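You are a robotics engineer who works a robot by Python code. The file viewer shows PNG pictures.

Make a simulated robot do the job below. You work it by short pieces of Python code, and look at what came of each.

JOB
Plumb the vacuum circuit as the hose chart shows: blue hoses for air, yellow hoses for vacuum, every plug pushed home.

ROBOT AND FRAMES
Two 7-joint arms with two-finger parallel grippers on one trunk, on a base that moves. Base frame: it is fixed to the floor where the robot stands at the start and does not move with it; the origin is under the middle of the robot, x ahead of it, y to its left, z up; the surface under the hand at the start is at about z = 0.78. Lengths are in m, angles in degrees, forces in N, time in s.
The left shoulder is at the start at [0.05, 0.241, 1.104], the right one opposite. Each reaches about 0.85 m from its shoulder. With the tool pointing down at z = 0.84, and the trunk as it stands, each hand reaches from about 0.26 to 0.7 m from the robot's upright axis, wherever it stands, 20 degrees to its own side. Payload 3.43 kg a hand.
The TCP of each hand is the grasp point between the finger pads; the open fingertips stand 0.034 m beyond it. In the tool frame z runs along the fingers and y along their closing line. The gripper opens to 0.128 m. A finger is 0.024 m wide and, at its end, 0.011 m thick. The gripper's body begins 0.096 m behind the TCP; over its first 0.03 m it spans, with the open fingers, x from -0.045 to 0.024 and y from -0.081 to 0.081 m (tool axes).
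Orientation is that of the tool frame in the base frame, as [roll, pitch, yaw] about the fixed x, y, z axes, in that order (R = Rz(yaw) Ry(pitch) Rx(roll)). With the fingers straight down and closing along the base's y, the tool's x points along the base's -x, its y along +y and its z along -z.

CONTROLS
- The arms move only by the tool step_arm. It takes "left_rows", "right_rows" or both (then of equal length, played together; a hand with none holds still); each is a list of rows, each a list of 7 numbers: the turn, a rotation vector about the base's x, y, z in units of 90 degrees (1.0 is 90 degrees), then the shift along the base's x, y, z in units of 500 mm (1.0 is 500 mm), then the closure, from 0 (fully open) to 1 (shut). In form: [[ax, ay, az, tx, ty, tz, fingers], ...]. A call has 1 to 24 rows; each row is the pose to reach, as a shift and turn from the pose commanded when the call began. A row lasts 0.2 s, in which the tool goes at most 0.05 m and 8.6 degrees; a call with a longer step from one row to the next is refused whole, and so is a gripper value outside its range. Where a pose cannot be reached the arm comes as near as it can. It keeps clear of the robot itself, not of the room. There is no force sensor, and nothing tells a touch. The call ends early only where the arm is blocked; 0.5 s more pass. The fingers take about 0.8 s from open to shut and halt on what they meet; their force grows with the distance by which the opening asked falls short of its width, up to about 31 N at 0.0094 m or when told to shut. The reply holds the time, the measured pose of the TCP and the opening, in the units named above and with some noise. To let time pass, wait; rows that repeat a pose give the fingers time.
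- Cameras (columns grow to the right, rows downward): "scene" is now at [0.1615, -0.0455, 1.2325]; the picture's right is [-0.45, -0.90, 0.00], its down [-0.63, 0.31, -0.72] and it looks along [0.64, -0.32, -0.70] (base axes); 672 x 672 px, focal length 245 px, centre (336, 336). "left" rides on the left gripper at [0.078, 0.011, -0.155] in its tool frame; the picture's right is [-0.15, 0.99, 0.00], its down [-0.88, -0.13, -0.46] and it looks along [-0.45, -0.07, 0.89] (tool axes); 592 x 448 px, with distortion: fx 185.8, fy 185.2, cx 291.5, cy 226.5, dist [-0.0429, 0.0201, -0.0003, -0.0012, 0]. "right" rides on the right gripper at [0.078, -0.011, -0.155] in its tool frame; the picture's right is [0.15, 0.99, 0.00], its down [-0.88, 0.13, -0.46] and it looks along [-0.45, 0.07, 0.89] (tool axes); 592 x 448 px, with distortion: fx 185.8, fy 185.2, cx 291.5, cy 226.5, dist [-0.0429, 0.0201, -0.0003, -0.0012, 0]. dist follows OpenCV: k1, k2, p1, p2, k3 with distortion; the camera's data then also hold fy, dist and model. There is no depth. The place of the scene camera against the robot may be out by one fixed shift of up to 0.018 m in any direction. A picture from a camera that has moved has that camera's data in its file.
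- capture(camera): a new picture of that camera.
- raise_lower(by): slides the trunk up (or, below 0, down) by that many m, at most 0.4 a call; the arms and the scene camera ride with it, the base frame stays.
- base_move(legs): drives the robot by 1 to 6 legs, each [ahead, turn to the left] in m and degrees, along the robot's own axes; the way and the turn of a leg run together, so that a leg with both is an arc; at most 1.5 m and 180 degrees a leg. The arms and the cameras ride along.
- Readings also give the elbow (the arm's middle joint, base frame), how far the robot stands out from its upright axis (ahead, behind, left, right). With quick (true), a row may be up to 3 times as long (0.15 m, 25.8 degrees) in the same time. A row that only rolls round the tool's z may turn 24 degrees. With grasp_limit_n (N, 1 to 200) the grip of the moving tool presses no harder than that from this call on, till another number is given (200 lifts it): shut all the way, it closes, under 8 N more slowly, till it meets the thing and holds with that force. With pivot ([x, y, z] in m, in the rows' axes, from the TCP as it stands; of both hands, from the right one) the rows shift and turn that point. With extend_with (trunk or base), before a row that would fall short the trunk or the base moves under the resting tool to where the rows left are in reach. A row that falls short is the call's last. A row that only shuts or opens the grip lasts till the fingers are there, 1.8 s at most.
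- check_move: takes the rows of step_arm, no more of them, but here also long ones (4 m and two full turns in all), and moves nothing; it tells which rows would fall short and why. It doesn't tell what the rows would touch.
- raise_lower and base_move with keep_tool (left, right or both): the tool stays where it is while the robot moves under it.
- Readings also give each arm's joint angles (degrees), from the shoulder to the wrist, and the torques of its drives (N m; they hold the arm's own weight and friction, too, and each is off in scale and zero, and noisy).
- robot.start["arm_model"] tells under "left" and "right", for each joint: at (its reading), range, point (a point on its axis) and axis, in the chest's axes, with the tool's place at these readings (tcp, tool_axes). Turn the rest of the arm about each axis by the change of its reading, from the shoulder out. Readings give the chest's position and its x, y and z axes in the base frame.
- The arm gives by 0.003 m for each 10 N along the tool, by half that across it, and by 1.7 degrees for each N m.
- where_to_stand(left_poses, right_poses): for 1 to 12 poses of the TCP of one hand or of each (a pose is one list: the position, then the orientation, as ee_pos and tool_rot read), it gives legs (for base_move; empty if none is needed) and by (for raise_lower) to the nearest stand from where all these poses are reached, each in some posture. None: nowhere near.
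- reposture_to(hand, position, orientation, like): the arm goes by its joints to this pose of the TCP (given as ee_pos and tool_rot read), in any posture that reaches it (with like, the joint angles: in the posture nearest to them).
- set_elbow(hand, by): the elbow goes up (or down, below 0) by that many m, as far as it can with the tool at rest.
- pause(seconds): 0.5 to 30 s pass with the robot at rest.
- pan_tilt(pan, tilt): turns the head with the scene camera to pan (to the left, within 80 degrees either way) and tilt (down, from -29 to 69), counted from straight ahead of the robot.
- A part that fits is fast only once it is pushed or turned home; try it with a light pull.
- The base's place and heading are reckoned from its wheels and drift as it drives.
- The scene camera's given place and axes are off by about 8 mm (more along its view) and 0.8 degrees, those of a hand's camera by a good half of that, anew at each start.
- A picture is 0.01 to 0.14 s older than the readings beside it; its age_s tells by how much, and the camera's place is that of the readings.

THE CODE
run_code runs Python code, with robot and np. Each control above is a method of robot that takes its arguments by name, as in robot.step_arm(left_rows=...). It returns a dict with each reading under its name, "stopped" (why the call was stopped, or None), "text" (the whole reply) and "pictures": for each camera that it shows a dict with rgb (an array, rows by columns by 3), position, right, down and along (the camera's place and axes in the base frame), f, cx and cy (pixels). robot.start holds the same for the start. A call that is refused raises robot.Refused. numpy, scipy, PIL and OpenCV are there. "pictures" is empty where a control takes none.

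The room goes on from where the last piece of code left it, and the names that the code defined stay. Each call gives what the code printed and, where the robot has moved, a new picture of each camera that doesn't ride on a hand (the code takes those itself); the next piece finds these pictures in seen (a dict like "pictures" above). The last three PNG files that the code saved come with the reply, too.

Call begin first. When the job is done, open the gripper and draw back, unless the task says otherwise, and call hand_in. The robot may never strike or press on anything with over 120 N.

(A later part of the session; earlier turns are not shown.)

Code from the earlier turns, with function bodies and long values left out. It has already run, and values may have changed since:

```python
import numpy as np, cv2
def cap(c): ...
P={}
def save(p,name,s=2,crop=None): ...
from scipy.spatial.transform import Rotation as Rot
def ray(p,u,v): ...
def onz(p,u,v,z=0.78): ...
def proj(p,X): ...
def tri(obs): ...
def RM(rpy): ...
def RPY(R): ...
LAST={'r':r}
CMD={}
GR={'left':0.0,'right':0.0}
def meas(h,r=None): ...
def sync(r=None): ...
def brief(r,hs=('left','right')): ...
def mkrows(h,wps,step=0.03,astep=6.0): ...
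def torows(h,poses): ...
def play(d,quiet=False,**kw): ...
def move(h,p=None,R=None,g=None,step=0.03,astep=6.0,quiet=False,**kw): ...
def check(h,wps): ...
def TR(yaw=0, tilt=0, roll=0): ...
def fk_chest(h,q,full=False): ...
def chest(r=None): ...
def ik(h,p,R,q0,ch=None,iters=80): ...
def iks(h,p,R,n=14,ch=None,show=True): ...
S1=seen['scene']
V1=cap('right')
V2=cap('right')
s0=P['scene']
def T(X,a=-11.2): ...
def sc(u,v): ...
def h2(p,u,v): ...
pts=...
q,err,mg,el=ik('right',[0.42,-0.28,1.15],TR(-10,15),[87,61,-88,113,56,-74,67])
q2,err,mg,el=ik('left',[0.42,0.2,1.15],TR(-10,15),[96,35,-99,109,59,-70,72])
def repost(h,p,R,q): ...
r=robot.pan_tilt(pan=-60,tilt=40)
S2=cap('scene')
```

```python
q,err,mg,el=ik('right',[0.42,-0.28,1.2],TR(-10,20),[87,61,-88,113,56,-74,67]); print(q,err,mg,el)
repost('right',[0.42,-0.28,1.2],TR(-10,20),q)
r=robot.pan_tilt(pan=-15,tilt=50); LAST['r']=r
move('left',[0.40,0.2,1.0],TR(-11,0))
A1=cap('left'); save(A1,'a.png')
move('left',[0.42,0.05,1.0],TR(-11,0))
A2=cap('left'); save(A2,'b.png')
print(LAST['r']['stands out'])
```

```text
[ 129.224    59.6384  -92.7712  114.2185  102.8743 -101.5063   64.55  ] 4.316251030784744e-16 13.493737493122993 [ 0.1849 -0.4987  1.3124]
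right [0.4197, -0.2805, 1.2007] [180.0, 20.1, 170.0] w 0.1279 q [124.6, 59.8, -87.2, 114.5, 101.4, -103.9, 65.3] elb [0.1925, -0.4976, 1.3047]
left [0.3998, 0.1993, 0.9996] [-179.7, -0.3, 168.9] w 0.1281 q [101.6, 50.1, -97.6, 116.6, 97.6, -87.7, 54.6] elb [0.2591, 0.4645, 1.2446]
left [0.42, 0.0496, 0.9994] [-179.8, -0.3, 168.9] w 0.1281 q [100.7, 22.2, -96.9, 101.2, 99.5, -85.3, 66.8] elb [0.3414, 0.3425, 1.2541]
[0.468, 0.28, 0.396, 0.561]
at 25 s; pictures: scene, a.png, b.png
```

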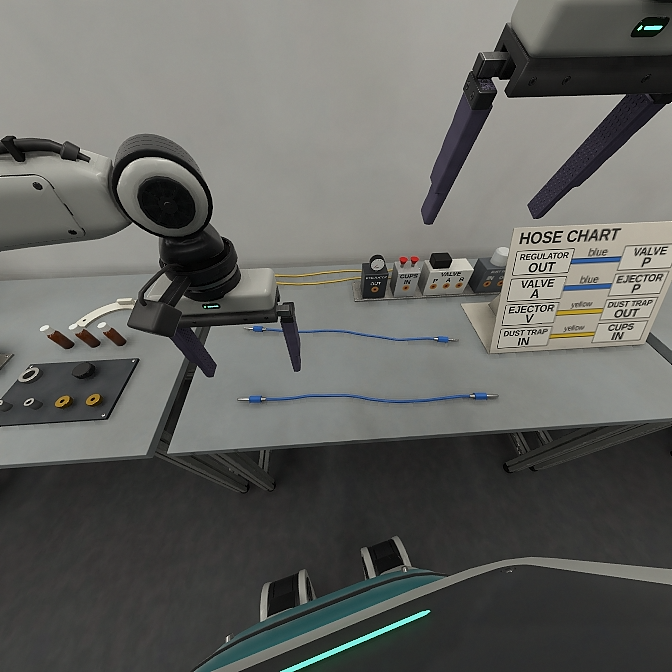

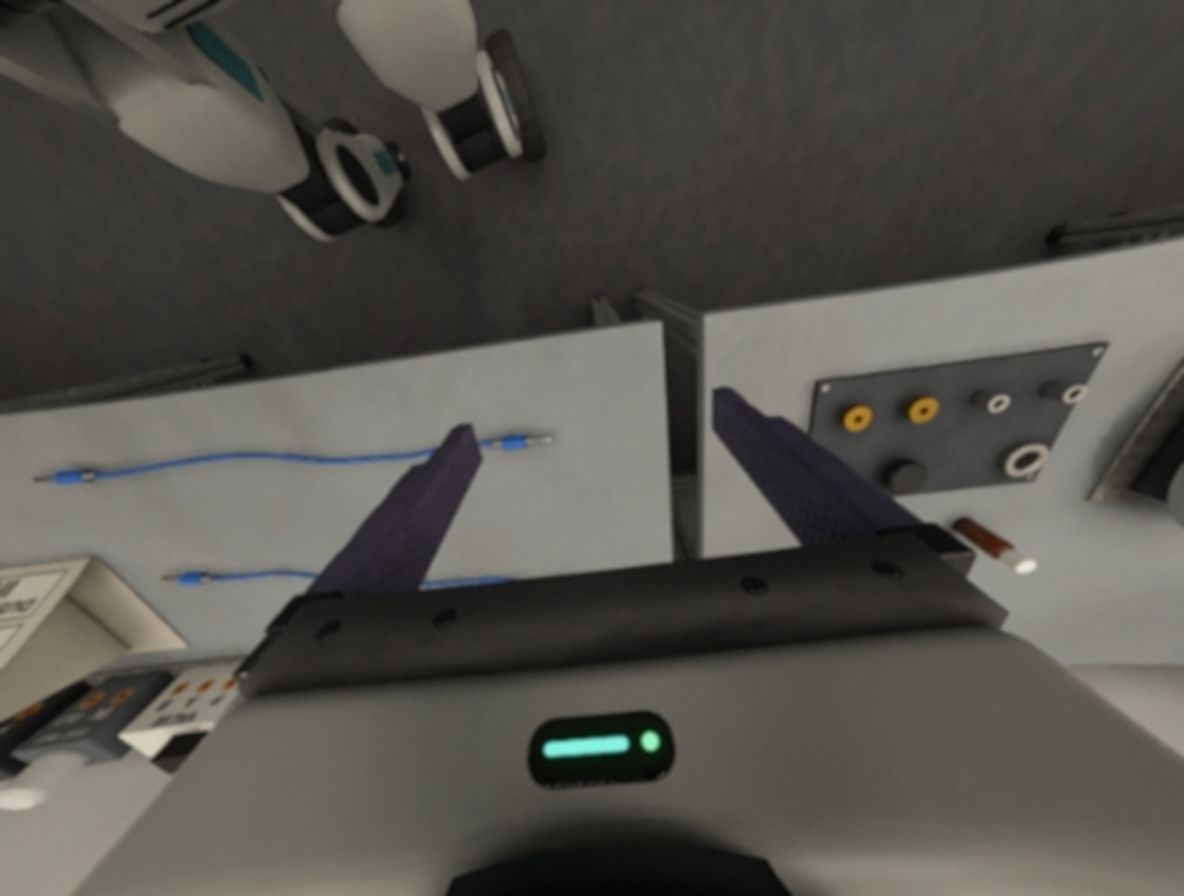

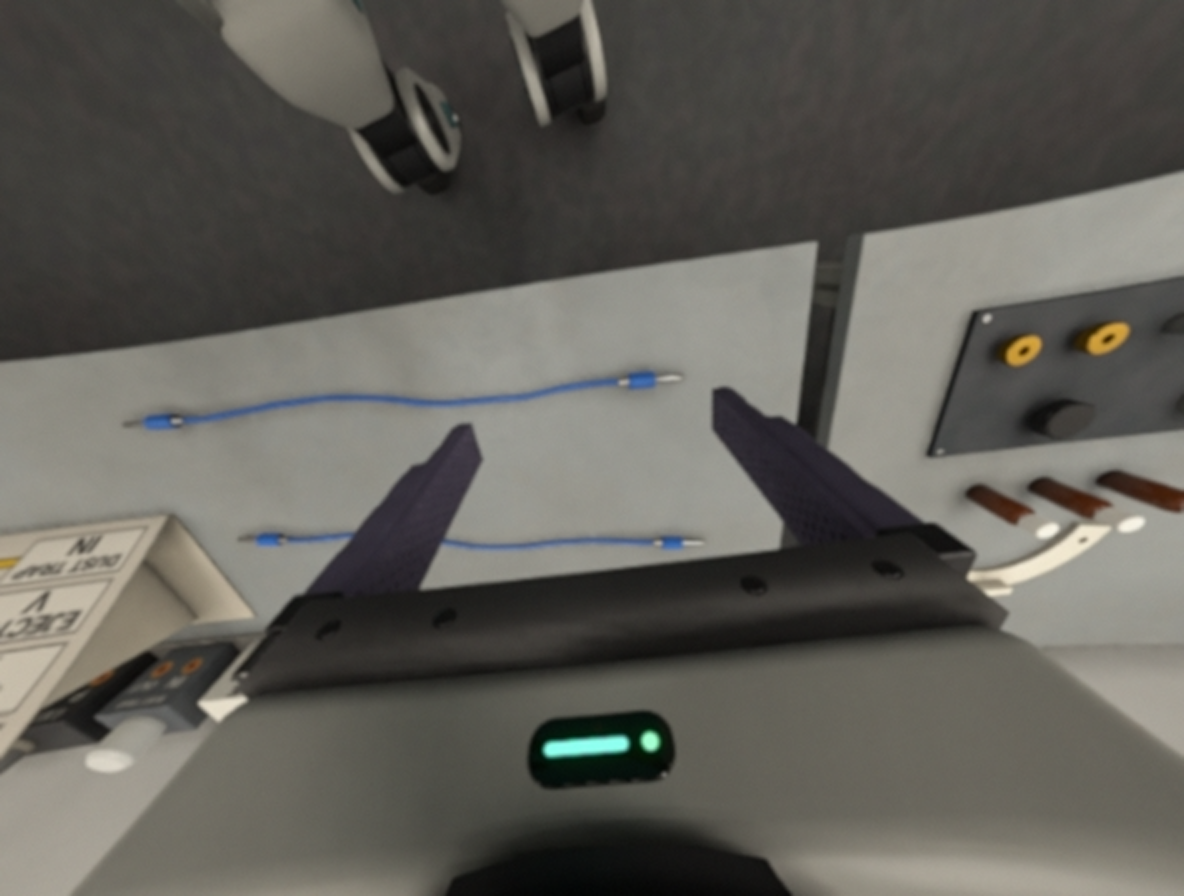

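```python
print('screw1',tri([h2(P['left'],467,88),h2(P['right'],878,93),(s0,389,613)]))
print('screw2',tri([h2(P['left'],640,52),h2(P['right'],1052,118)]))
print('knee R',tri([h2(P['left'],510,220),h2(P['right'],682,220),(s0,368,552)]))
print('knee L',tri([h2(P['left'],632,200),h2(P['right'],800,238),(s0,262,625)]))
print('knee R now',tri([h2(A1,355,228),h2(A2,418,183)]))
X=tri([h2(A1,661,322),h2(A2,818,241),h2(P['left'],780,311),h2(P['right'],949,388)]);print('table FL',X,T(X[0]))
for p,u,v in [(A1,0,413),(A1,300,373),(A2,0,361),(A2,400,306),(P['right'],400,160),(P['right'],100,50)]:
    print(T(onz(*h2(p,u,v))))
print('leg feet',T(onz(*h2(A1,598,300),0)),T(onz(*h2(A1,243,363),0)),T(onz(*h2(A1,640,297),0)))
for k,v in dict(b1L=[h2(A1,513,442),h2(A2,641,381),h2(P['left'],657,377)],b1R=[h2(A1,69,477),h2(A2,159,422),h2(P['left'],310,341),h2(P['right'],513,275)],b2R=[h2(A1,190,578),h2(A2,269,540),h2(V1,614,173),h2(P['right'],505,396)],
  cBL=[h2(A1,93,556),h2(A2,171,513),h2(V1,528,108),h2(P['right'],439,337),h2(P['left'],281,411)]).items():
    X,e=tri(v);print(k,X,T(X),e)
```

```text
screw1 (array([ 0.1328, -0.0765,  0.8963]), [0.0024, 0.0065, 0.0088])
screw2 (array([0.1377, 0.0814, 0.8991]), [0.0021, 0.0021])
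knee R (array([ 0.1893, -0.1307,  0.4627]), [0.0035, 0.0113, 0.0127])
knee L (array([0.1875, 0.1205, 0.4557]), [0.0026, 0.0064, 0.0089])
knee R now (array([ 0.1152, -0.1624,  0.3474]), [0.0, 0.0])
table FL (array([0.3943, 0.2796, 0.7768]), [0.0019, 0.0016, 0.0023, 0.0013]) [0.3325 0.3508 0.7768]
[ 0.3278 -0.3517  0.78  ]
[ 0.329  -0.0217  0.78  ]
[ 0.3281 -0.446   0.78  ]
[ 0.3323 -0.0371  0.78  ]
[ 0.3294 -0.4866  0.78  ]
[ 0.3504 -0.7772  0.78  ]
leg feet [0.3677 0.3071 0.    ] [ 0.3827 -0.8297  0.    ] [0.3768 0.4281 0.    ]
b1L [0.4618 0.0948 0.7898] [0.4346 0.1827 0.7898] [0.0004, 0.0016, 0.0013]
b1R [ 0.3325 -0.3982  0.7956] [ 0.4035 -0.326   0.7956] [0.0006, 0.0007, 0.0016, 0.0017]
b2R [ 0.5025 -0.4053  0.7928] [ 0.5716 -0.3     0.7928] [0.0015, 0.0007, 0.0046, 0.005]
cBL [ 0.4306 -0.5019  0.7855] [ 0.5199 -0.4087  0.7855] [0.0009, 0.0004, 0.0034, 0.0032, 0.0039]
at 25 s; pictures: none, as the robot has not moved
```

```python
move('left',[0.42,0.18,1.1],TR(0,15),quiet=True)
r=robot.base_move(legs=[[0,-11.0],[0.13,0]]); sync(r); brief(r); print(r['robot x, y, heading'],r['chest position'],r['chest axes'])
r=robot.pan_tilt(pan=-10,tilt=50); LAST['r']=r
```

```text
left [0.5771, 0.0678, 1.0978] [179.9, 14.9, 168.6] w 0.1281 q [113.1, 48.3, -92.0, 120.5, 96.7, -90.8, 72.0] elb [0.4652, 0.373, 1.2926]
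right [0.4879, -0.3825, 1.1998] [180.0, 19.9, 158.7] w 0.1279 q [125.8, 59.9, -89.0, 114.7, 101.7, -102.9, 65.2] elb [0.2157, -0.5521, 1.3048]
[0.1314, -0.0241, -11.0] [0.1285, -0.0247, 1.2047] [[0.9806, -0.1958, -0.0006], [0.1958, 0.9806, 0.0], [0.0006, -0.0001, 1.0]]
at 30 s; pictures: scene
```

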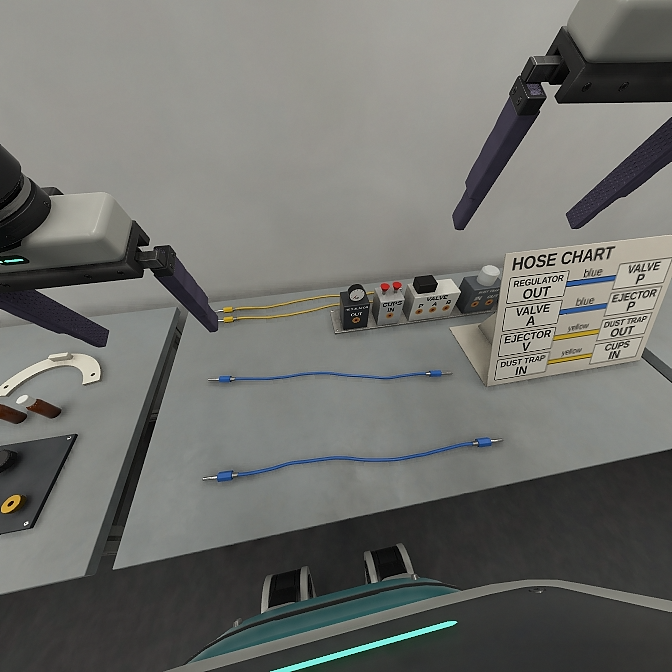

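```python
YAW=-11.2
def W(n,t=None,z=None):
    v=np.array(n,float) if t is None else np.array([n,t,z],float)
    return Rot.from_euler('z',YAW,degrees=True).apply(v)
def T(X): return Rot.from_euler('z',-YAW,degrees=True).apply(X)
def TT(yaw=0,tilt=0,roll=0): return TR(yaw+YAW,tilt,roll)
def boxd(X,lo,hi):
    d=np.maximum(np.maximum(np.array(lo)-X,X-np.array(hi)),0); return np.linalg.norm(d,axis=-1)
CH={'n0':0.515,'t0':-0.405,'t1':-0.83,'on':True}
def chartd(X):
    # prism: front bottom (n0,.78), top (n0+.145,1.07), rear bottom (n0+.195,.78)
    V=np.array([[CH['n0'],.78],[CH['n0']+.145,1.07],[CH['n0']+.195,.78]]); Q=X[:,[0,2]]
    ds=[];ins=np.ones(len(X),bool)
    for i in range(3):
        a,b=V[i],V[(i+1)%3]; e=b-a; s=np.clip((Q-a)@e/(e@e),0,1); ds.append(np.linalg.norm(Q-a-s[:,None]*e,axis=1))
        ins&=(e[0]*(Q-a)[:,1]-e[1]*(Q-a)[:,0])<0
    d=np.where(ins,0,np.min(ds,0)); dt=np.maximum(np.maximum(X[:,1]-CH['t0'],CH['t1']-X[:,1]),0)
    return np.hypot(d,dt)
DEV={'n':0.747,'dt':0.0}
def body_pts(h,p,R,w,el=None):
    L=[]
    for sy in(-1,1):
        for z in np.linspace(-0.096,0.034,8):
            for x in(-0.012,0.012):
                for y in (w/2,w/2+(0.011 if z>-0.002 else 0.017)): L.append((x,sy*y,z,0,0))
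    for z in(-0.096,-0.126,-0.15):
        for x in(-0.045 if z>-0.1 else -0.06,0.028):
            for y in np.linspace(-0.085,0.085,5): L.append((x,y,z,0,1))
    L+=[(0.088,0.011 if h=='left' else -0.011,-0.175,0.032,2),(0,0,-0.18,0.045,3),(0,0,-0.236,0.055,3)]
    L=np.array(L); X=L[:,:3]@R.T+p; rad=L[:,3]; kind=L[:,4]
    if el is not None:
        wr=p-0.236*R[:,2]; F=np.array([wr+(el-wr)*s for s in np.linspace(0.15,1,6)])
        X=np.r_[X,F]; rad=np.r_[rad,np.linspace(0.05,0.07,6)]; kind=np.r_[kind,[4]*6]
    return X,rad,kind
KN=['finger','body','cam','wrist','arm']
def clear(h,p,R,w=0.04,el=None):
    X,rad,kind=body_pts(h,np.array(p),R,w,el); X=T(X); o={}
    n,dt=DEV['n'],DEV['dt']
    D={'table':X[:,2]-0.78,'wall':DEV['n']+0.22-X[:,0],'dev':np.minimum(boxd(X,[n,-0.70+dt,.78],[n+.075,-0.11+dt,.895]),boxd(X,[n+0.01,-0.70+dt,.78],[n+.065,-0.12+dt,.945]))}
    if CH['on']: D['chart']=chartd(X)
    for k,d in D.items():
        d=d-rad; i=d.argmin(); o[k]=(round(float(d[i]),3),KN[int(kind[i])])
    return o
def curq(h): return np.array(LAST['r'][h+'_joint angles'])
def plan(h,wps,w=0.04,n=4,q=None,start=None,ch=None):
    q=curq(h) if q is None else q; p,R=start or CMD[h]
    for p1,R1 in wps:
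        rv=Rot.from_matrix(R1@R.T).as_rotvec(); worst={}; me=0; mm=999
        for s in np.linspace(0,1,n+1)[1:]:
            pp=p+(p1-p)*s; RR=Rot.from_rotvec(rv*s).as_matrix()@R
            q,err,mg,el=ik(h,pp,RR,q,ch,iters=22); me=max(me,err); mm=min(mm,mg)
            for k,v in clear(h,pp,RR,w,el).items():
                if k not in worst or v[0]<worst[k][0]: worst[k]=v
        print(T(p1).round(3),'err %.3f mg %d'%(me,mm),np.round(q),worst)
        p,R=p1,R1
    return q
views=[(W(0.60,-0.2,0.95),TT(0,25)),(W(0.66,-0.2,0.87),TT(0,25)),(W(0.67,-0.27,0.86),TT(0,40)),(W(0.67,-0.15,0.86),TT(-25,40)),(W(0.67,-0.18,0.86),TT(20,20)),(W(0.69,-0.2,0.9),TT(0,10)),(W(0.66,-0.1,0.9),TT(-45,30))]
plan('right',views,w=0.128)
check('right',views)
```

```text
[ 0.6  -0.2   0.95] err 0.000 mg 18 [ 89.  53. -97. 123.  61. -76.  75.] {'table': (0.134, 'finger'), 'wall': (0.342, 'finger'), 'dev': (0.125, 'finger'), 'chart': (0.101, 'finger')}
[ 0.66 -0.2   0.87] err 0.000 mg 24 [ 71.  46. -89. 106.  51. -71.  66.] {'table': (0.054, 'finger'), 'wall': (0.282, 'finger'), 'dev': (0.062, 'finger'), 'chart': (0.12, 'body')}
[ 0.67 -0.27  0.86] err 0.000 mg 32 [ 56.  58. -79. 111.  29. -58.  68.] {'table': (0.046, 'finger'), 'wall': (0.266, 'finger'), 'dev': (0.046, 'finger'), 'chart': (0.05, 'body')}
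[ 0.67 -0.15  0.86] err 0.000 mg 20 [ 54.  27. -77. 101.  18. -95.  93.] {'table': (0.046, 'finger'), 'wall': (0.237, 'finger'), 'dev': (0.022, 'finger'), 'chart': (0.083, 'body')}
[ 0.67 -0.18  0.86] err 0.000 mg 28 [ 64.  42. -78.  97.  59. -70.  35.] {'table': (0.042, 'finger'), 'wall': (0.25, 'finger'), 'dev': (0.03, 'finger'), 'chart': (0.118, 'arm')}
[ 0.69 -0.2   0.9 ] err 0.000 mg 32 [ 75.  36. -81.  85.  71. -82.  48.] {'table': (0.054, 'finger'), 'wall': (0.24, 'body'), 'dev': (0.032, 'finger'), 'chart': (0.111, 'arm')}
[ 0.66 -0.1   0.9 ] err 0.000 mg 18 [ 81.  14. -96.  88.  55. -97. 121.] {'table': (0.081, 'finger'), 'wall': (0.235, 'finger'), 'dev': (0.028, 'finger'), 'chart': (0.13, 'arm')}
every row is in reach
at 30 s; pictures: scene
```

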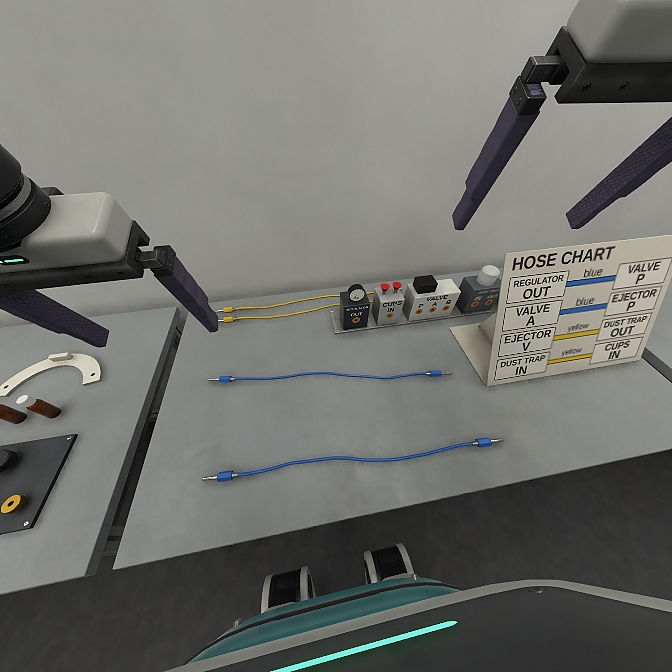

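```python
def shot(h,n=3):
    r=robot.pause(seconds=0.5); LAST['r']=r
    ps=[cap(h) for i in range(n)]
    p=dict(ps[-1]); p['rgb']=np.mean([x['rgb'] for x in ps],0).round().astype(np.uint8)
    p['tcp'],p['R']=meas(h); p['h']=h; p['w']=r[h+'_gripper_width']
    return p
def now(h):
    p,R=meas(h); return clear(h,p,R,LAST['r'][h+'_gripper_width'],np.array(LAST['r'][h+'_elbow']))
CAL={'right':[],'left':[]}
for v in views[:2]:
    move('right',*v); print(now('right')); CAL['right'].append(shot('right'))
save(CAL['right'][0],'a.png');save(CAL['right'][1],'b.png')
```

```text
right [0.5484, -0.3142, 0.9494] [-179.9, 25.1, 168.6] w 0.1279 q [94.8, 51.7, -105.1, 123.7, 61.1, -72.5, 78.4] elb [0.2905, -0.5371, 1.2239]
{'table': (0.133, 'finger'), 'wall': (0.342, 'finger'), 'dev': (0.126, 'finger'), 'chart': (0.122, 'finger')}
right [0.6085, -0.3237, 0.8694] [180.0, 25.1, 168.6] w 0.1279 q [86.4, 44.0, -108.8, 105.9, 55.5, -61.3, 74.7] elb [0.3218, -0.5154, 1.1845]
{'table': (0.054, 'finger'), 'wall': (0.282, 'finger'), 'dev': (0.062, 'finger'), 'chart': (0.121, 'body')}
at 35 s; pictures: scene, a.png, b.png
```

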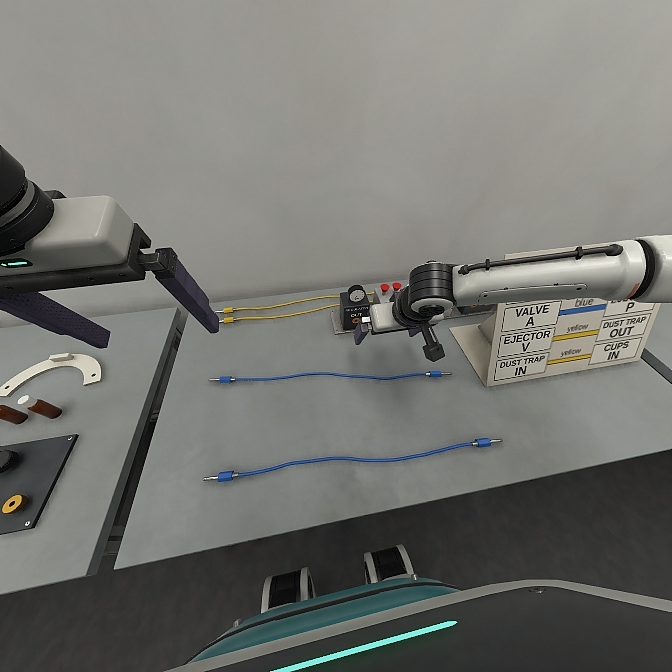

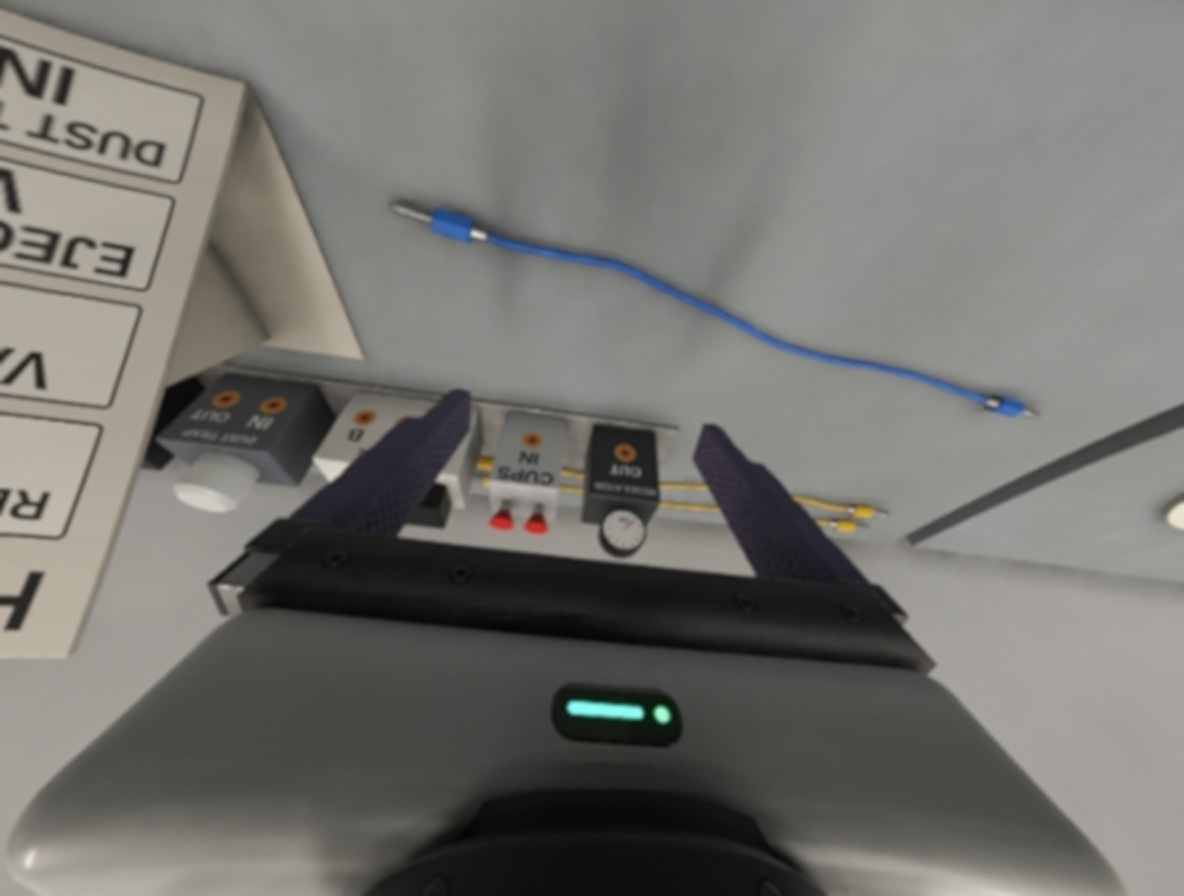

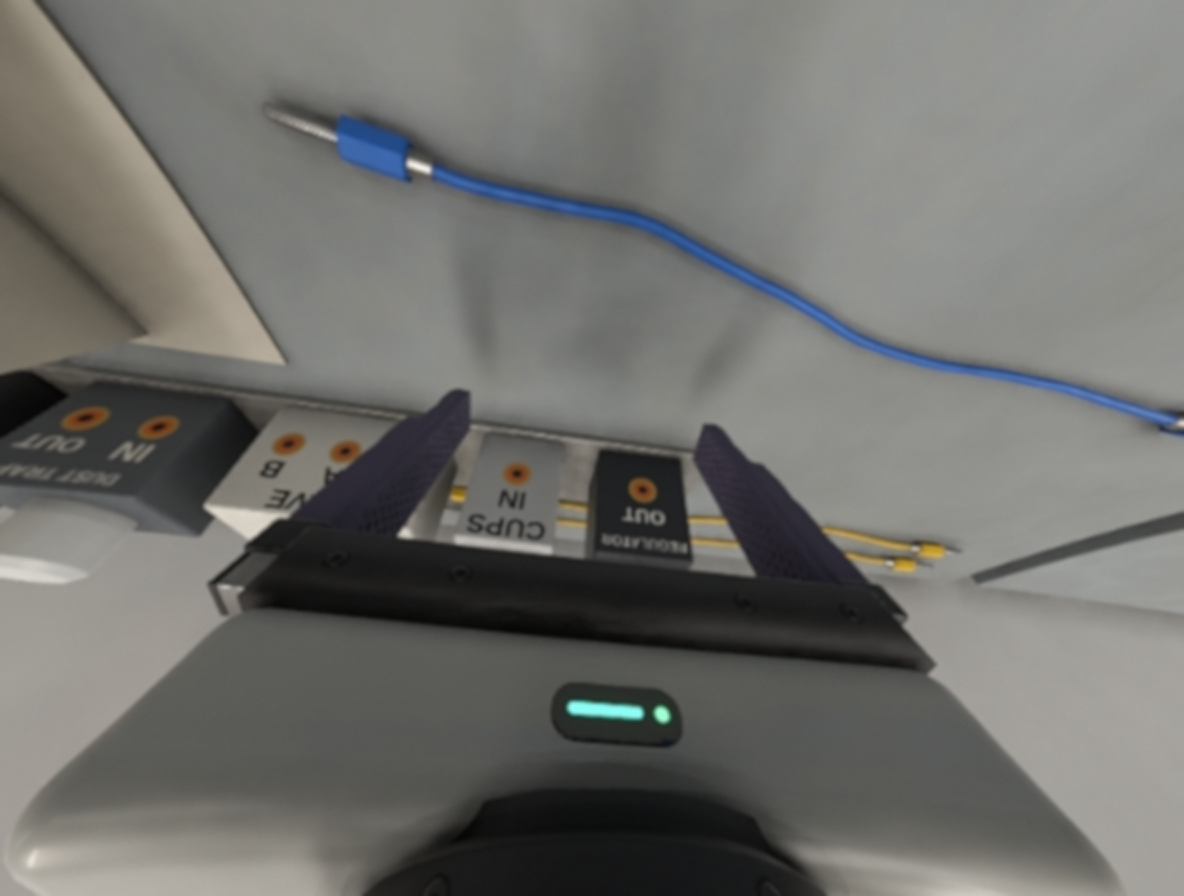

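```python
for v in views[2:]:
    move('right',*v,quiet=True); CAL['right'].append(shot('right'))
move('right',W(0.55,-0.2,1.0),TT(0,20),quiet=True)
move('right',W(0.42,-0.3,1.15),TT(0,15))
lviews=[(W(0.60,-0.1,0.95),TT(-10,25)),(W(0.66,-0.2,0.87),TT(0,25)),(W(0.67,-0.27,0.86),TT(0,40)),(W(0.67,-0.24,0.86),TT(-30,40)),(W(0.67,-0.14,0.86),TT(15,30)),(W(0.67,-0.14,0.9),TT(0,12)),(W(0.66,-0.1,0.9),TT(-45,30))]
plan('left',lviews,w=0.128); check('left',lviews)
def sheet(ps,name,cols=3,s=1):
    ims=[p['rgb'] if isinstance(p,dict) else p for p in ps]
    while len(ims)%cols: ims.append(np.zeros_like(ims[0]))
    save(np.vstack([np.hstack(ims[i:i+cols]) for i in range(0,len(ims),cols)]),name,s)
sheet(CAL['right'][2:],'a.png')
```

```text
right [0.3511, -0.3763, 1.1502] [179.7, 15.3, 168.9] w 0.1279 q [123.1, 82.2, -79.8, 140.3, 113.7, -105.2, 61.4] elb [0.1209, -0.5792, 1.252]
[ 0.6  -0.1   0.95] err 0.000 mg 21 [  90.   -1. -100.   91.   65.  -78.   87.] {'table': (0.134, 'finger'), 'wall': (0.329, 'finger'), 'dev': (0.134, 'finger'), 'chart': (0.224, 'finger')}
[ 0.66 -0.2   0.87] err 0.089 mg 0 [ 71. -23. -90.  37.  48. -74.  73.] {'table': (0.054, 'finger'), 'wall': (0.282, 'finger'), 'dev': (0.062, 'finger'), 'chart': (0.12, 'body')}
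[ 0.67 -0.27  0.86] err 0.179 mg 0 [ 62. -23. -90.  40.  22. -77.  84.] {'table': (0.046, 'finger'), 'wall': (0.266, 'finger'), 'dev': (0.046, 'finger'), 'chart': (0.05, 'body')}
[ 0.67 -0.24  0.86] err 0.128 mg 0 [ 61. -21. -85.  51.  28. -57.  53.] {'table': (0.046, 'finger'), 'wall': (0.233, 'finger'), 'dev': (0.013, 'finger'), 'chart': (0.061, 'finger')}
[ 0.67 -0.14  0.86] err 0.000 mg 0 [ 64. -23. -82.  46.  30. -83.  87.] {'table': (0.044, 'finger'), 'wall': (0.244, 'finger'), 'dev': (0.024, 'finger'), 'chart': (0.109, 'finger')}
[ 0.67 -0.14  0.9 ] err 0.000 mg 1 [ 75. -21. -82.  40.  61. -82.  61.] {'table': (0.054, 'finger'), 'wall': (0.257, 'finger'), 'dev': (0.037, 'finger'), 'chart': (0.164, 'body')}
[ 0.66 -0.1   0.9 ] err 0.000 mg 11 [ 71.   8. -86.  83.  55. -63.  33.] {'table': (0.082, 'finger'), 'wall': (0.235, 'finger'), 'dev': (0.042, 'finger'), 'chart': (0.191, 'body')}
left hand would fall short: row 2, 3, 4, 5, 6 (row 2: the arm would meet the robot's body; short by 0.053 m and 3.0 degrees; another posture of the arm reaches the last pose; with extend_with the robot looks for a place from which the rows are in reach)
at 50 s; pictures: scene, a.png
```

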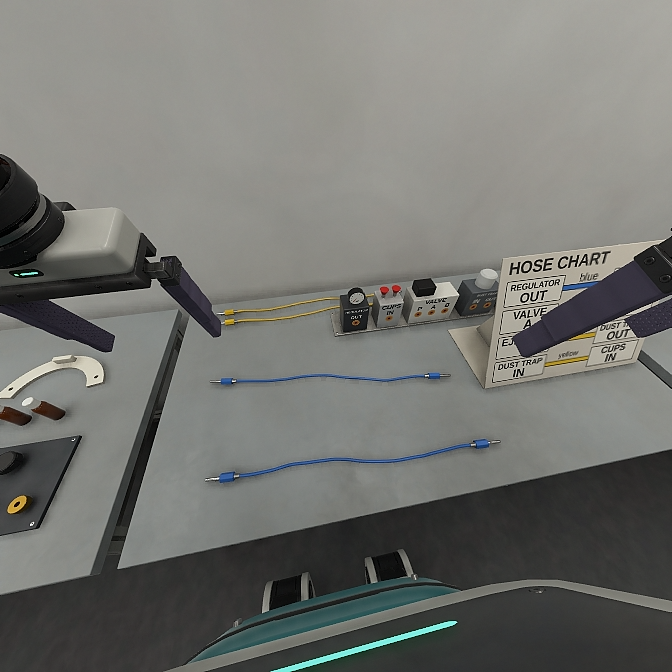

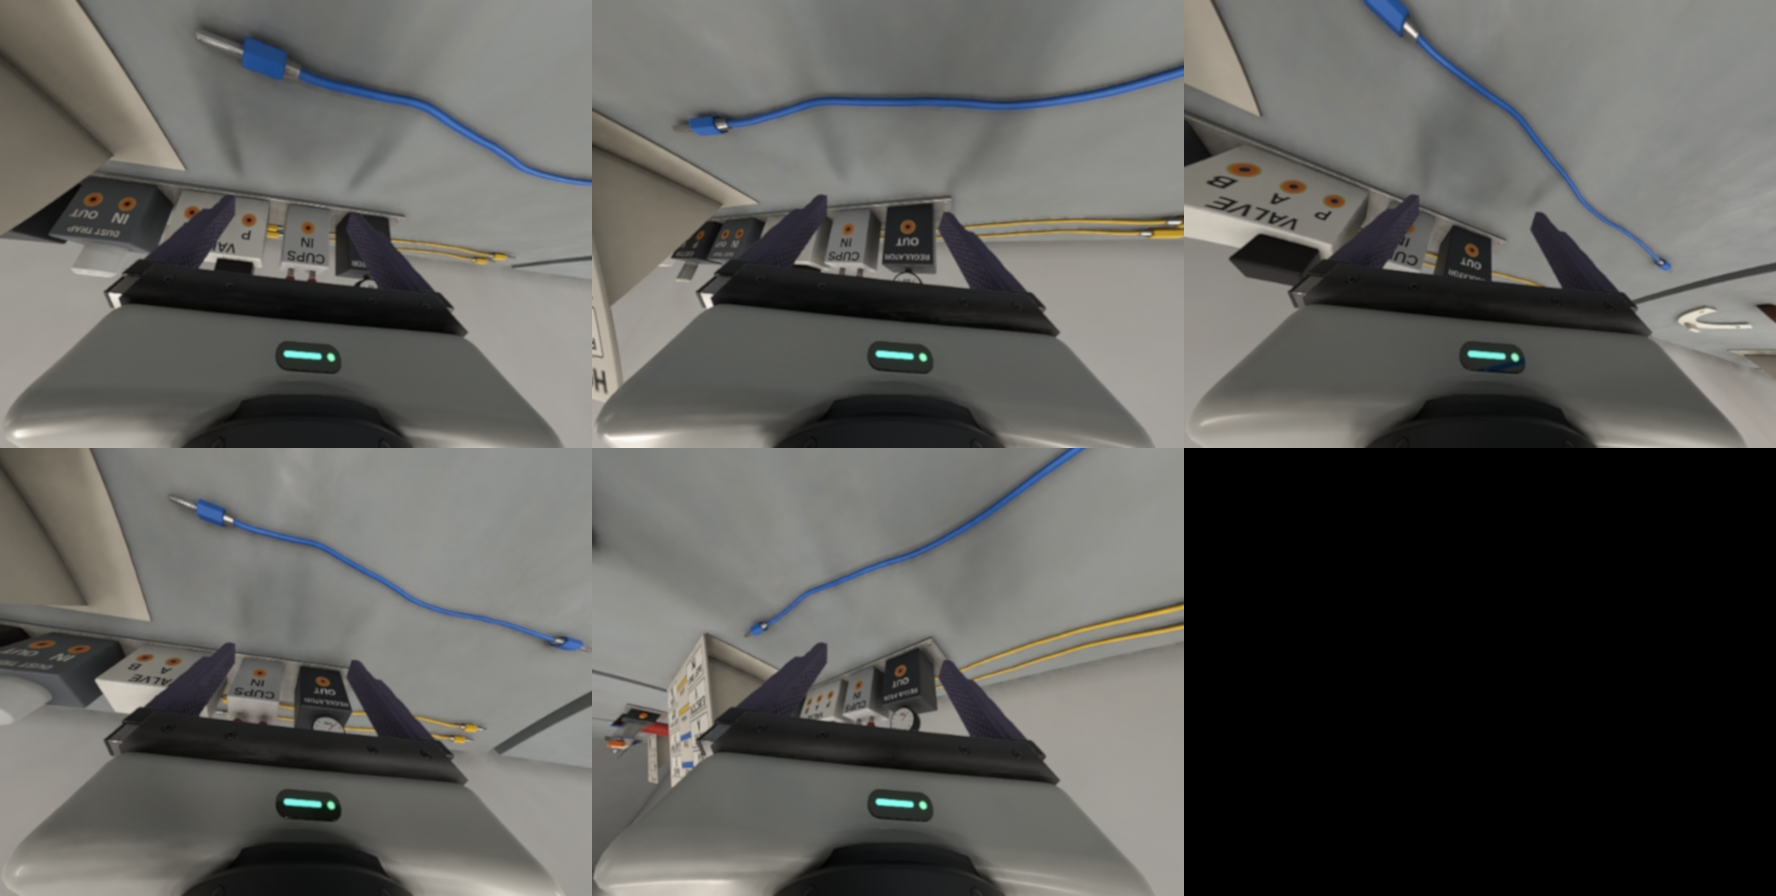

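```python
from scipy import ndimage as ndi
from scipy.optimize import least_squares
def rings(p,amin=12):
    im=cv2.resize(p['rgb'],None,fx=4,fy=4,interpolation=cv2.INTER_CUBIC).astype(float)
    r_,g_,b_=im[...,0],im[...,1],im[...,2]
    d=r_-b_
    m=(d>35)&(g_<0.76*r_)&(g_>0.35*r_)
    lab,n=ndi.label(ndi.binary_fill_holes(m)); out=[]
    for i,sl in enumerate(ndi.find_objects(lab)):
        sl=tuple(slice(max(0,s.start-8),s.stop+8) for s in sl)
        mm=lab[sl]==i+1
        if mm.sum()<amin*16: continue
        dd=d[sl]; th=0.5*np.percentile(dd[mm],85)
        m2=ndi.binary_fill_holes((dd>th)&ndi.binary_dilation(mm,iterations=5))
        cs,_=cv2.findContours(m2.astype(np.uint8),cv2.RETR_EXTERNAL,cv2.CHAIN_APPROX_NONE)
        c=max(cs,key=len)
        if len(c)<10: continue
        (x,y),(a,b),an=cv2.fitEllipse(c)
        c=c[:,0].astype(float); dx=c[:,0]-x;dy=c[:,1]-y; ca,sa=np.cos(np.radians(an)),np.sin(np.radians(an))
        rr=np.hypot((dx*ca+dy*sa)/(a/2),(-dx*sa+dy*ca)/(b/2))
        out.append(((x+sl[1].start+0.5)/4-0.5,(y+sl[0].start+0.5)/4-0.5,a/4,b/4,float(np.std(rr))))
    return out
PORT={'reg':W(.747,-.148,.835),'cups':W(.747,-.243,.835),'vP':W(.747,-.327,.835),'vA':W(.747,-.367,.835),'vB':W(.747,-.407,.835),'dIN':W(.747,-.493,.835),'dOUT':W(.747,-.535,.835),'eP':W(.747,-.616,.835),'eV':W(.747,-.659,.835)}
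def match(p,tol=8,show=False,q=0.035):
    rg=rings(p); o={}
    for k,X in PORT.items():
        if (X-p['position'])@p['along']<0.03: continue
        uv=proj(p,X)
        if not rg: continue
        d=[np.hypot(r[0]-uv[0],r[1]-uv[1]) for r in rg]; i=int(np.argmin(d))
        if d[i]<tol:
            if show: print('  ',k,np.round(rg[i],2),np.round(np.array(rg[i][:2])-uv,1))
            if rg[i][4]<q: o[k]=np.array(rg[i][:2])
    return o
for i,p in enumerate(CAL['right']):
    print(i); p['obs']=match(p,7,True)
    Rc=np.c_[p['right'],p['down'],p['along']]
    print('  cam in tool',p['R'].T@(p['position']-p['tcp']),Rot.from_matrix(p['R'].T@Rc).as_rotvec()*57.3)
```

```text
0
   reg [312.12 226.06   8.23  10.32   0.02] [ 1.  -2.9]
   cups [265.61 219.74   7.77   9.99   0.02] [ 2.8 -2.9]
   vB [181.97 208.55   7.52  11.28   0.02] [ 5.2 -2.9]
   dIN [136.17 202.36   7.39  12.58   0.02] [ 5.7 -3. ]
   dOUT [112.62 199.21   7.22  13.31   0.02] [ 5.6 -3.1]
  cam in tool [ 0.0793 -0.01   -0.1549] [-22.3272 -19.2405  79.8691]
1
   reg [320.79 244.67  11.08  13.48   0.01] [-0.  -3.8]
   cups [258.   236.63  10.96  13.37   0.01] [ 3.  -3.7]
  cam in tool [ 0.0784 -0.0123 -0.1563] [-22.237  -19.3416  79.8726]
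2
   cups [307.52 227.68  12.28  13.4    0.01] [ 1.  -5.5]
   vP [248.64 219.89  12.53  14.1    0.01] [ 2.6 -5.5]
  cam in tool [ 0.0793 -0.0107 -0.1567] [-22.3259 -19.4335  79.9874]
3
   reg [315.4  226.51  12.75  14.38   0.01] [ 2.2 -5.3]
   cups [255.83 228.92  10.13  12.5    0.01] [ 4.1 -5. ]
   dIN [146.97 233.35   6.37  10.39   0.02] [ 4.6 -4.1]
   dOUT [132.9  233.87   5.98  10.02   0.02] [ 4.1 -4. ]
   eP [107.95 234.87   5.7   10.09   0.02] [ 2.9 -3.8]
  cam in tool [ 0.0786 -0.011  -0.1554] [-22.3924 -19.366   79.9007]
4
   reg [287.37 249.9   10.65  13.98   0.01] [ 1.2 -3.7]
  cam in tool [ 0.0771 -0.0103 -0.1569] [-22.2875 -19.5067  80.0557]
5
   reg [322.31 233.17   8.53  13.53   0.01] [-0.5 -2. ]
   cups [259.33 224.81   8.13  13.4    0.02] [ 3.1 -1.9]
  cam in tool [ 0.0783 -0.0105 -0.1554] [-22.3324 -19.3144  79.8818]
6
   reg [308.01 222.5    9.1   12.44   0.01] [ 2.6 -3.5]
   cups [266.3  236.83   6.21  10.24   0.02] [ 3.4 -3.7]
   vP [238.16 246.49   5.22   8.77   0.04] [ 3.3 -3.6]
   vA [226.99 250.32   4.63   8.15   0.05] [ 3.2 -3.5]
  cam in tool [ 0.0774 -0.0128 -0.1557] [-22.1979 -19.2275  79.9134]
at 50 s; pictures: none, as the robot has not moved
```

```python
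def camR(p): 
    M=np.c_[p['right'],p['down'],p['along']]; U,_,Vt=np.linalg.svd(M); return U@Vt
NOM={}
def setnom(h,ps):
    NOM[h]=(np.mean([p['R'].T@(p['position']-p['tcp']) for p in ps],0),Rot.from_matrix([p['R'].T@camR(p) for p in ps]).mean().as_matrix())
setnom('right',CAL['right'])
def corr(p,x,mode='cam'):
    if mode=='cam': o,Rc=p['position'],camR(p)
    else: o=p['tcp']+p['R']@NOM[p['h']][0]; Rc=p['R']@NOM[p['h']][1]
    o=o+Rc@x[:3]; Rc=Rc@Rot.from_rotvec(x[3:6]).as_matrix()
    q=dict(p); q['position']=o; q['right'],q['down'],q['along']=Rc.T; return q
def ba(ps,mode,prior=True,fix=None):
    names=sorted({k for p in ps for k in p['obs'] if sum(k in q['obs'] for q in ps)>=2})
    hs=sorted({p['h'] for p in ps})
    def f(x):
        e=[]
        for p in ps:
            j=hs.index(p['h']); q=corr(p,x[6*j:6*j+6],mode)
            for k,uv in p['obs'].items():
                if k in names:
                    i=6*len(hs)+3*names.index(k); e+=list((proj(q,x[i:i+3])-uv)/0.3)
        for j in range(len(hs)): e+=list(x[6*j:6*j+3]/0.003)+list(x[6*j+3:6*j+6]/np.radians(0.35))
        return np.array(e)
    x0=np.r_[np.zeros(6*len(hs)),np.concatenate([PORT[k] for k in names])]
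    s=least_squares(f,x0,x_scale=0.001); e=s.fun[:-6*len(hs)]*0.3
    sd=np.sqrt(np.diag(np.linalg.inv(s.jac.T@s.jac)))
    print(mode,'rms',np.sqrt(np.mean(e**2)).round(3),'n',len(e))
    for j,h in enumerate(hs): print(h,'dt mm',s.x[6*j:6*j+3]*1000,'dr',np.degrees(s.x[6*j+3:6*j+6]),'sd',sd[6*j:6*j+3]*1000,np.degrees(sd[6*j+3:6*j+6]))
    X={k:s.x[6*len(hs)+3*i:][:3] for i,k in enumerate(names)}
    for i,k in enumerate(names): print(' ',k,T(X[k]),sd[6*len(hs)+3*i:][:3]*1000)
    return {h:s.x[6*j:6*j+6] for j,h in enumerate(hs)},X
for p in CAL['right']: p['obs']=match(p,14)
print([list(p['obs']) for p in CAL['right']])
ba(CAL['right'],'cam');ba(CAL['right'],'tcp');
```

```text
[['reg', 'cups', 'vB', 'dIN', 'dOUT'], ['reg', 'cups', 'vA', 'vB', 'dIN', 'dOUT'], ['cups', 'vP', 'dIN', 'dOUT'], ['reg', 'cups', 'dIN', 'dOUT', 'eP'], ['reg', 'vP'], ['reg', 'cups', 'vA', 'vB'], ['reg', 'cups']]
cam rms 0.311 n 54
right dt mm [ 0.317  -4.281  -0.8058] dr [-0.2741 -0.5336  0.0033] sd [0.9756 1.2123 1.0054] [0.1285 0.1103 0.1743]
  cups [ 0.7498 -0.2434  0.8224] [0.5958 0.7627 1.186 ]
  dIN [ 0.7472 -0.4957  0.8235] [1.03   1.297  1.0861]
  dOUT [ 0.7463 -0.5392  0.8238] [1.0764 1.4215 1.0826]
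  reg [ 0.7501 -0.1485  0.8228] [0.5968 0.763  1.2576]
  vA [ 0.7458 -0.3657  0.8256] [1.2976 1.5194 1.4816]
  vB [ 0.7458 -0.4056  0.8252] [1.1997 1.5142 1.3184]
  vP [ 0.7532 -0.3284  0.82  ] [1.7586 1.2763 1.4652]
tcp rms 0.356 n 54
right dt mm [-2.6408 -0.3415 -8.4563] dr [-0.1352  0.1052  0.427 ] sd [0.9957 1.2343 1.0114] [0.1286 0.1112 0.1749]
  cups [ 0.751  -0.2436  0.8258] [0.6077 0.7761 1.2056]
  dIN [ 0.7479 -0.4991  0.8247] [1.0531 1.3125 1.1092]
  dOUT [ 0.7475 -0.5435  0.8244] [1.1035 1.4412 1.1054]
  reg [ 0.7525 -0.1472  0.8257] [0.611  0.7753 1.2801]
  vA [ 0.7476 -0.369   0.8272] [1.3203 1.5307 1.5222]
  vB [ 0.7476 -0.4095  0.8266] [1.2182 1.5261 1.3556]
  vP [ 0.7472 -0.3286  0.8262] [1.7193 1.2589 1.4639]
at 50 s; pictures: none, as the robot has not moved
```

```python
XC,XP=ba(CAL['right'],'cam')
PORT.update(XP)
c=CAL['right']
def crop(p,u,v,w,h,s):
    u=int(u);v=int(v); im=np.pad(p['rgb'],((200,200),(200,200),(0,0)))[200+v-h//2:200+v+h//2,200+u-w//2:200+u+w//2]
    return cv2.resize(im,None,fx=s,fy=s,interpolation=cv2.INTER_CUBIC)
sheet([crop(c[2],250,60,140,70,6),crop(c[1],175,70,140,70,6),crop(c[3],315,215,140,70,6),crop(c[4],90,190,140,70,6),crop(c[2],110,200,140,70,6),crop(c[5],200,60,140,70,6)],'a.png',2)
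```

```text
cam rms 0.311 n 54
right dt mm [ 0.317  -4.281  -0.8058] dr [-0.2741 -0.5336  0.0033] sd [0.9756 1.2123 1.0054] [0.1285 0.1103 0.1743]
  cups [ 0.7498 -0.2434  0.8224] [0.5958 0.7627 1.186 ]
  dIN [ 0.7472 -0.4957  0.8235] [1.03   1.297  1.0861]
  dOUT [ 0.7463 -0.5392  0.8238] [1.0764 1.4215 1.0826]
  reg [ 0.7501 -0.1485  0.8228] [0.5968 0.763  1.2576]
  vA [ 0.7458 -0.3657  0.8256] [1.2976 1.5194 1.4816]
  vB [ 0.7458 -0.4056  0.8252] [1.1997 1.5142 1.3184]
  vP [ 0.7532 -0.3284  0.82  ] [1.7586 1.2763 1.4652]
at 50 s; pictures: a.png
```

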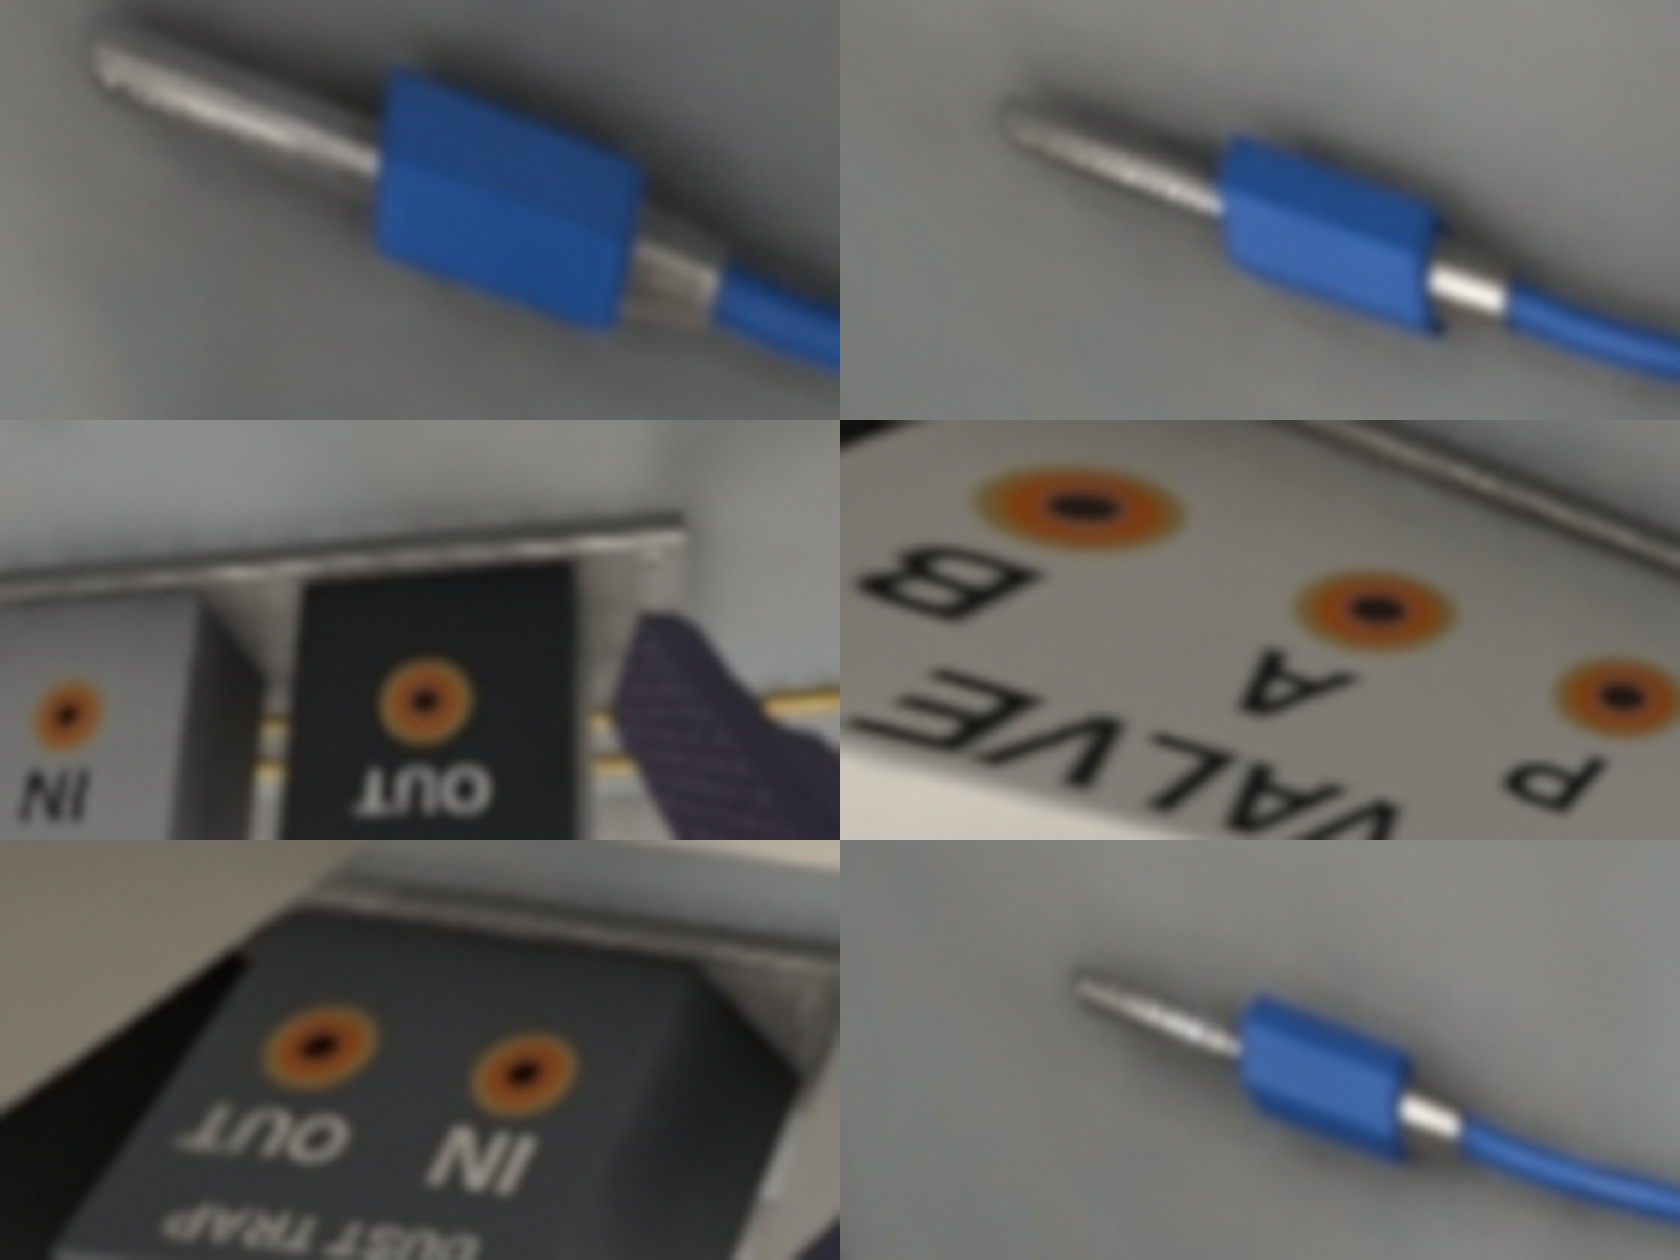

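```python
def C(p): return corr(p,XC[p['h']])
def cc(p,u0,v0,x,y,s=6): return (C(p),u0+(x+0.5)/s-0.5,v0+(y+0.5)/s-0.5)
a=lambda x,y:cc(c[2],180,25,x,y); b=lambda x,y:cc(c[1],105,35,x-840,y); d=lambda x,y:cc(c[5],130,25,x-840,y-840)
F={'topNearFront':[a(378,152),b(1223,180),d(1243,1022)],'topNearBack':[a(632,237),b(1428,255),d(1397,1083)],'topFarBack':[a(612,332),b(1420,330),d(1393,1157)],'topFarFront':[a(380,250),b(1228,262),d(1245,1095)],
'botFront':[a(397,68),b(1237,135),d(1260,995)],'botBack':[a(642,168),b(1443,210),d(1413,1057)],'tip':[a(95,55),b(1003,112),d(1075,982)],'ferrule':[a(722,292),b(1510,303),d(1462,1132)]}
for k,v in F.items():
    X,e=tri(v); print(k,T(X),e)
```

```text
topNearFront [ 0.5683 -0.3177  0.7902] [0.0003, 0.0003, 0.0001]
topNearBack [ 0.5726 -0.2926  0.789 ] [0.0002, 0.0004, 0.0004]
topFarBack [ 0.5823 -0.2948  0.789 ] [0.0008, 0.0009, 0.0006]
topFarFront [ 0.5773 -0.3194  0.7903] [0.0006, 0.0009, 0.0006]
botFront [ 0.5642 -0.3164  0.7851] [0.0001, 0.0002, 0.0001]
botBack [ 0.5688 -0.2918  0.7833] [0.0006, 0.0005, 0.0004]
tip [ 0.5669 -0.3461  0.7864] [0.0004, 0.0003, 0.0004]
ferrule [ 0.5776 -0.2827  0.7864] [0.0003, 0.0002, 0.0002]
at 50 s; pictures: none, as the robot has not moved
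```

```python
def both(pl,Rl,pr,Rr,**kw):
    return play({'left':mkrows('left',[(pl,Rl,GR['left'])]),'right':mkrows('right',[(pr,Rr,GR['right'])])},**kw)
sync()
both(W(0.52,0.2,1.17),TT(0,25),W(0.52,-0.2,1.17),TT(0,25))
print(T(onz(S2,445,272)),T(onz(S2,452,252)),T(onz(S2,443,324)),T(onz(S2,410,231)))
r=robot.base_move(legs=[[-0.12,0],[0,-90],[0.45,0],[0,90],[0.11,0]]); sync(r); brief(r); print(r['robot x, y, heading'],T(r['chest position']),r['chest axes'])
r=robot.pan_tilt(pan=-15,tilt=50); LAST['r']=r
```

```text
left [0.5493, 0.0951, 1.1697] [179.9, 25.2, 169.0] w 0.1281 q [121.2, 54.9, -85.2, 130.2, 98.9, -95.3, 76.0] elb [0.4341, 0.4059, 1.3205]
right [0.4715, -0.2965, 1.169] [-179.5, 24.9, 168.5] w 0.1279 q [121.1, 54.3, -85.5, 129.5, 98.8, -95.7, 76.0] elb [0.249, -0.5396, 1.319]
[ 0.4959 -1.3258  0.78  ] [ 0.5738 -1.6182  0.78  ] [ 0.3226 -0.8882  0.78  ] [ 0.958  -1.8139  0.78  ]
left [0.4419, -0.339, 1.1699] [180.0, 24.9, 169.5] w 0.1281 q [121.1, 54.8, -85.1, 130.1, 98.9, -95.5, 76.0] elb [0.3252, -0.0268, 1.3166]
right [0.37, -0.7319, 1.1684] [-179.6, 24.9, 169.0] w 0.1279 q [120.9, 54.6, -85.3, 129.7, 98.7, -95.6, 75.8] elb [0.1488, -0.9765, 1.3163]
[0.0192, -0.4669, -10.7] [ 0.1141 -0.4492  1.2151] [[0.9826, -0.1859, -0.0007], [0.1859, 0.9826, 0.0], [0.0007, -0.0001, 1.0]]
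at 65 s; pictures: scene
```

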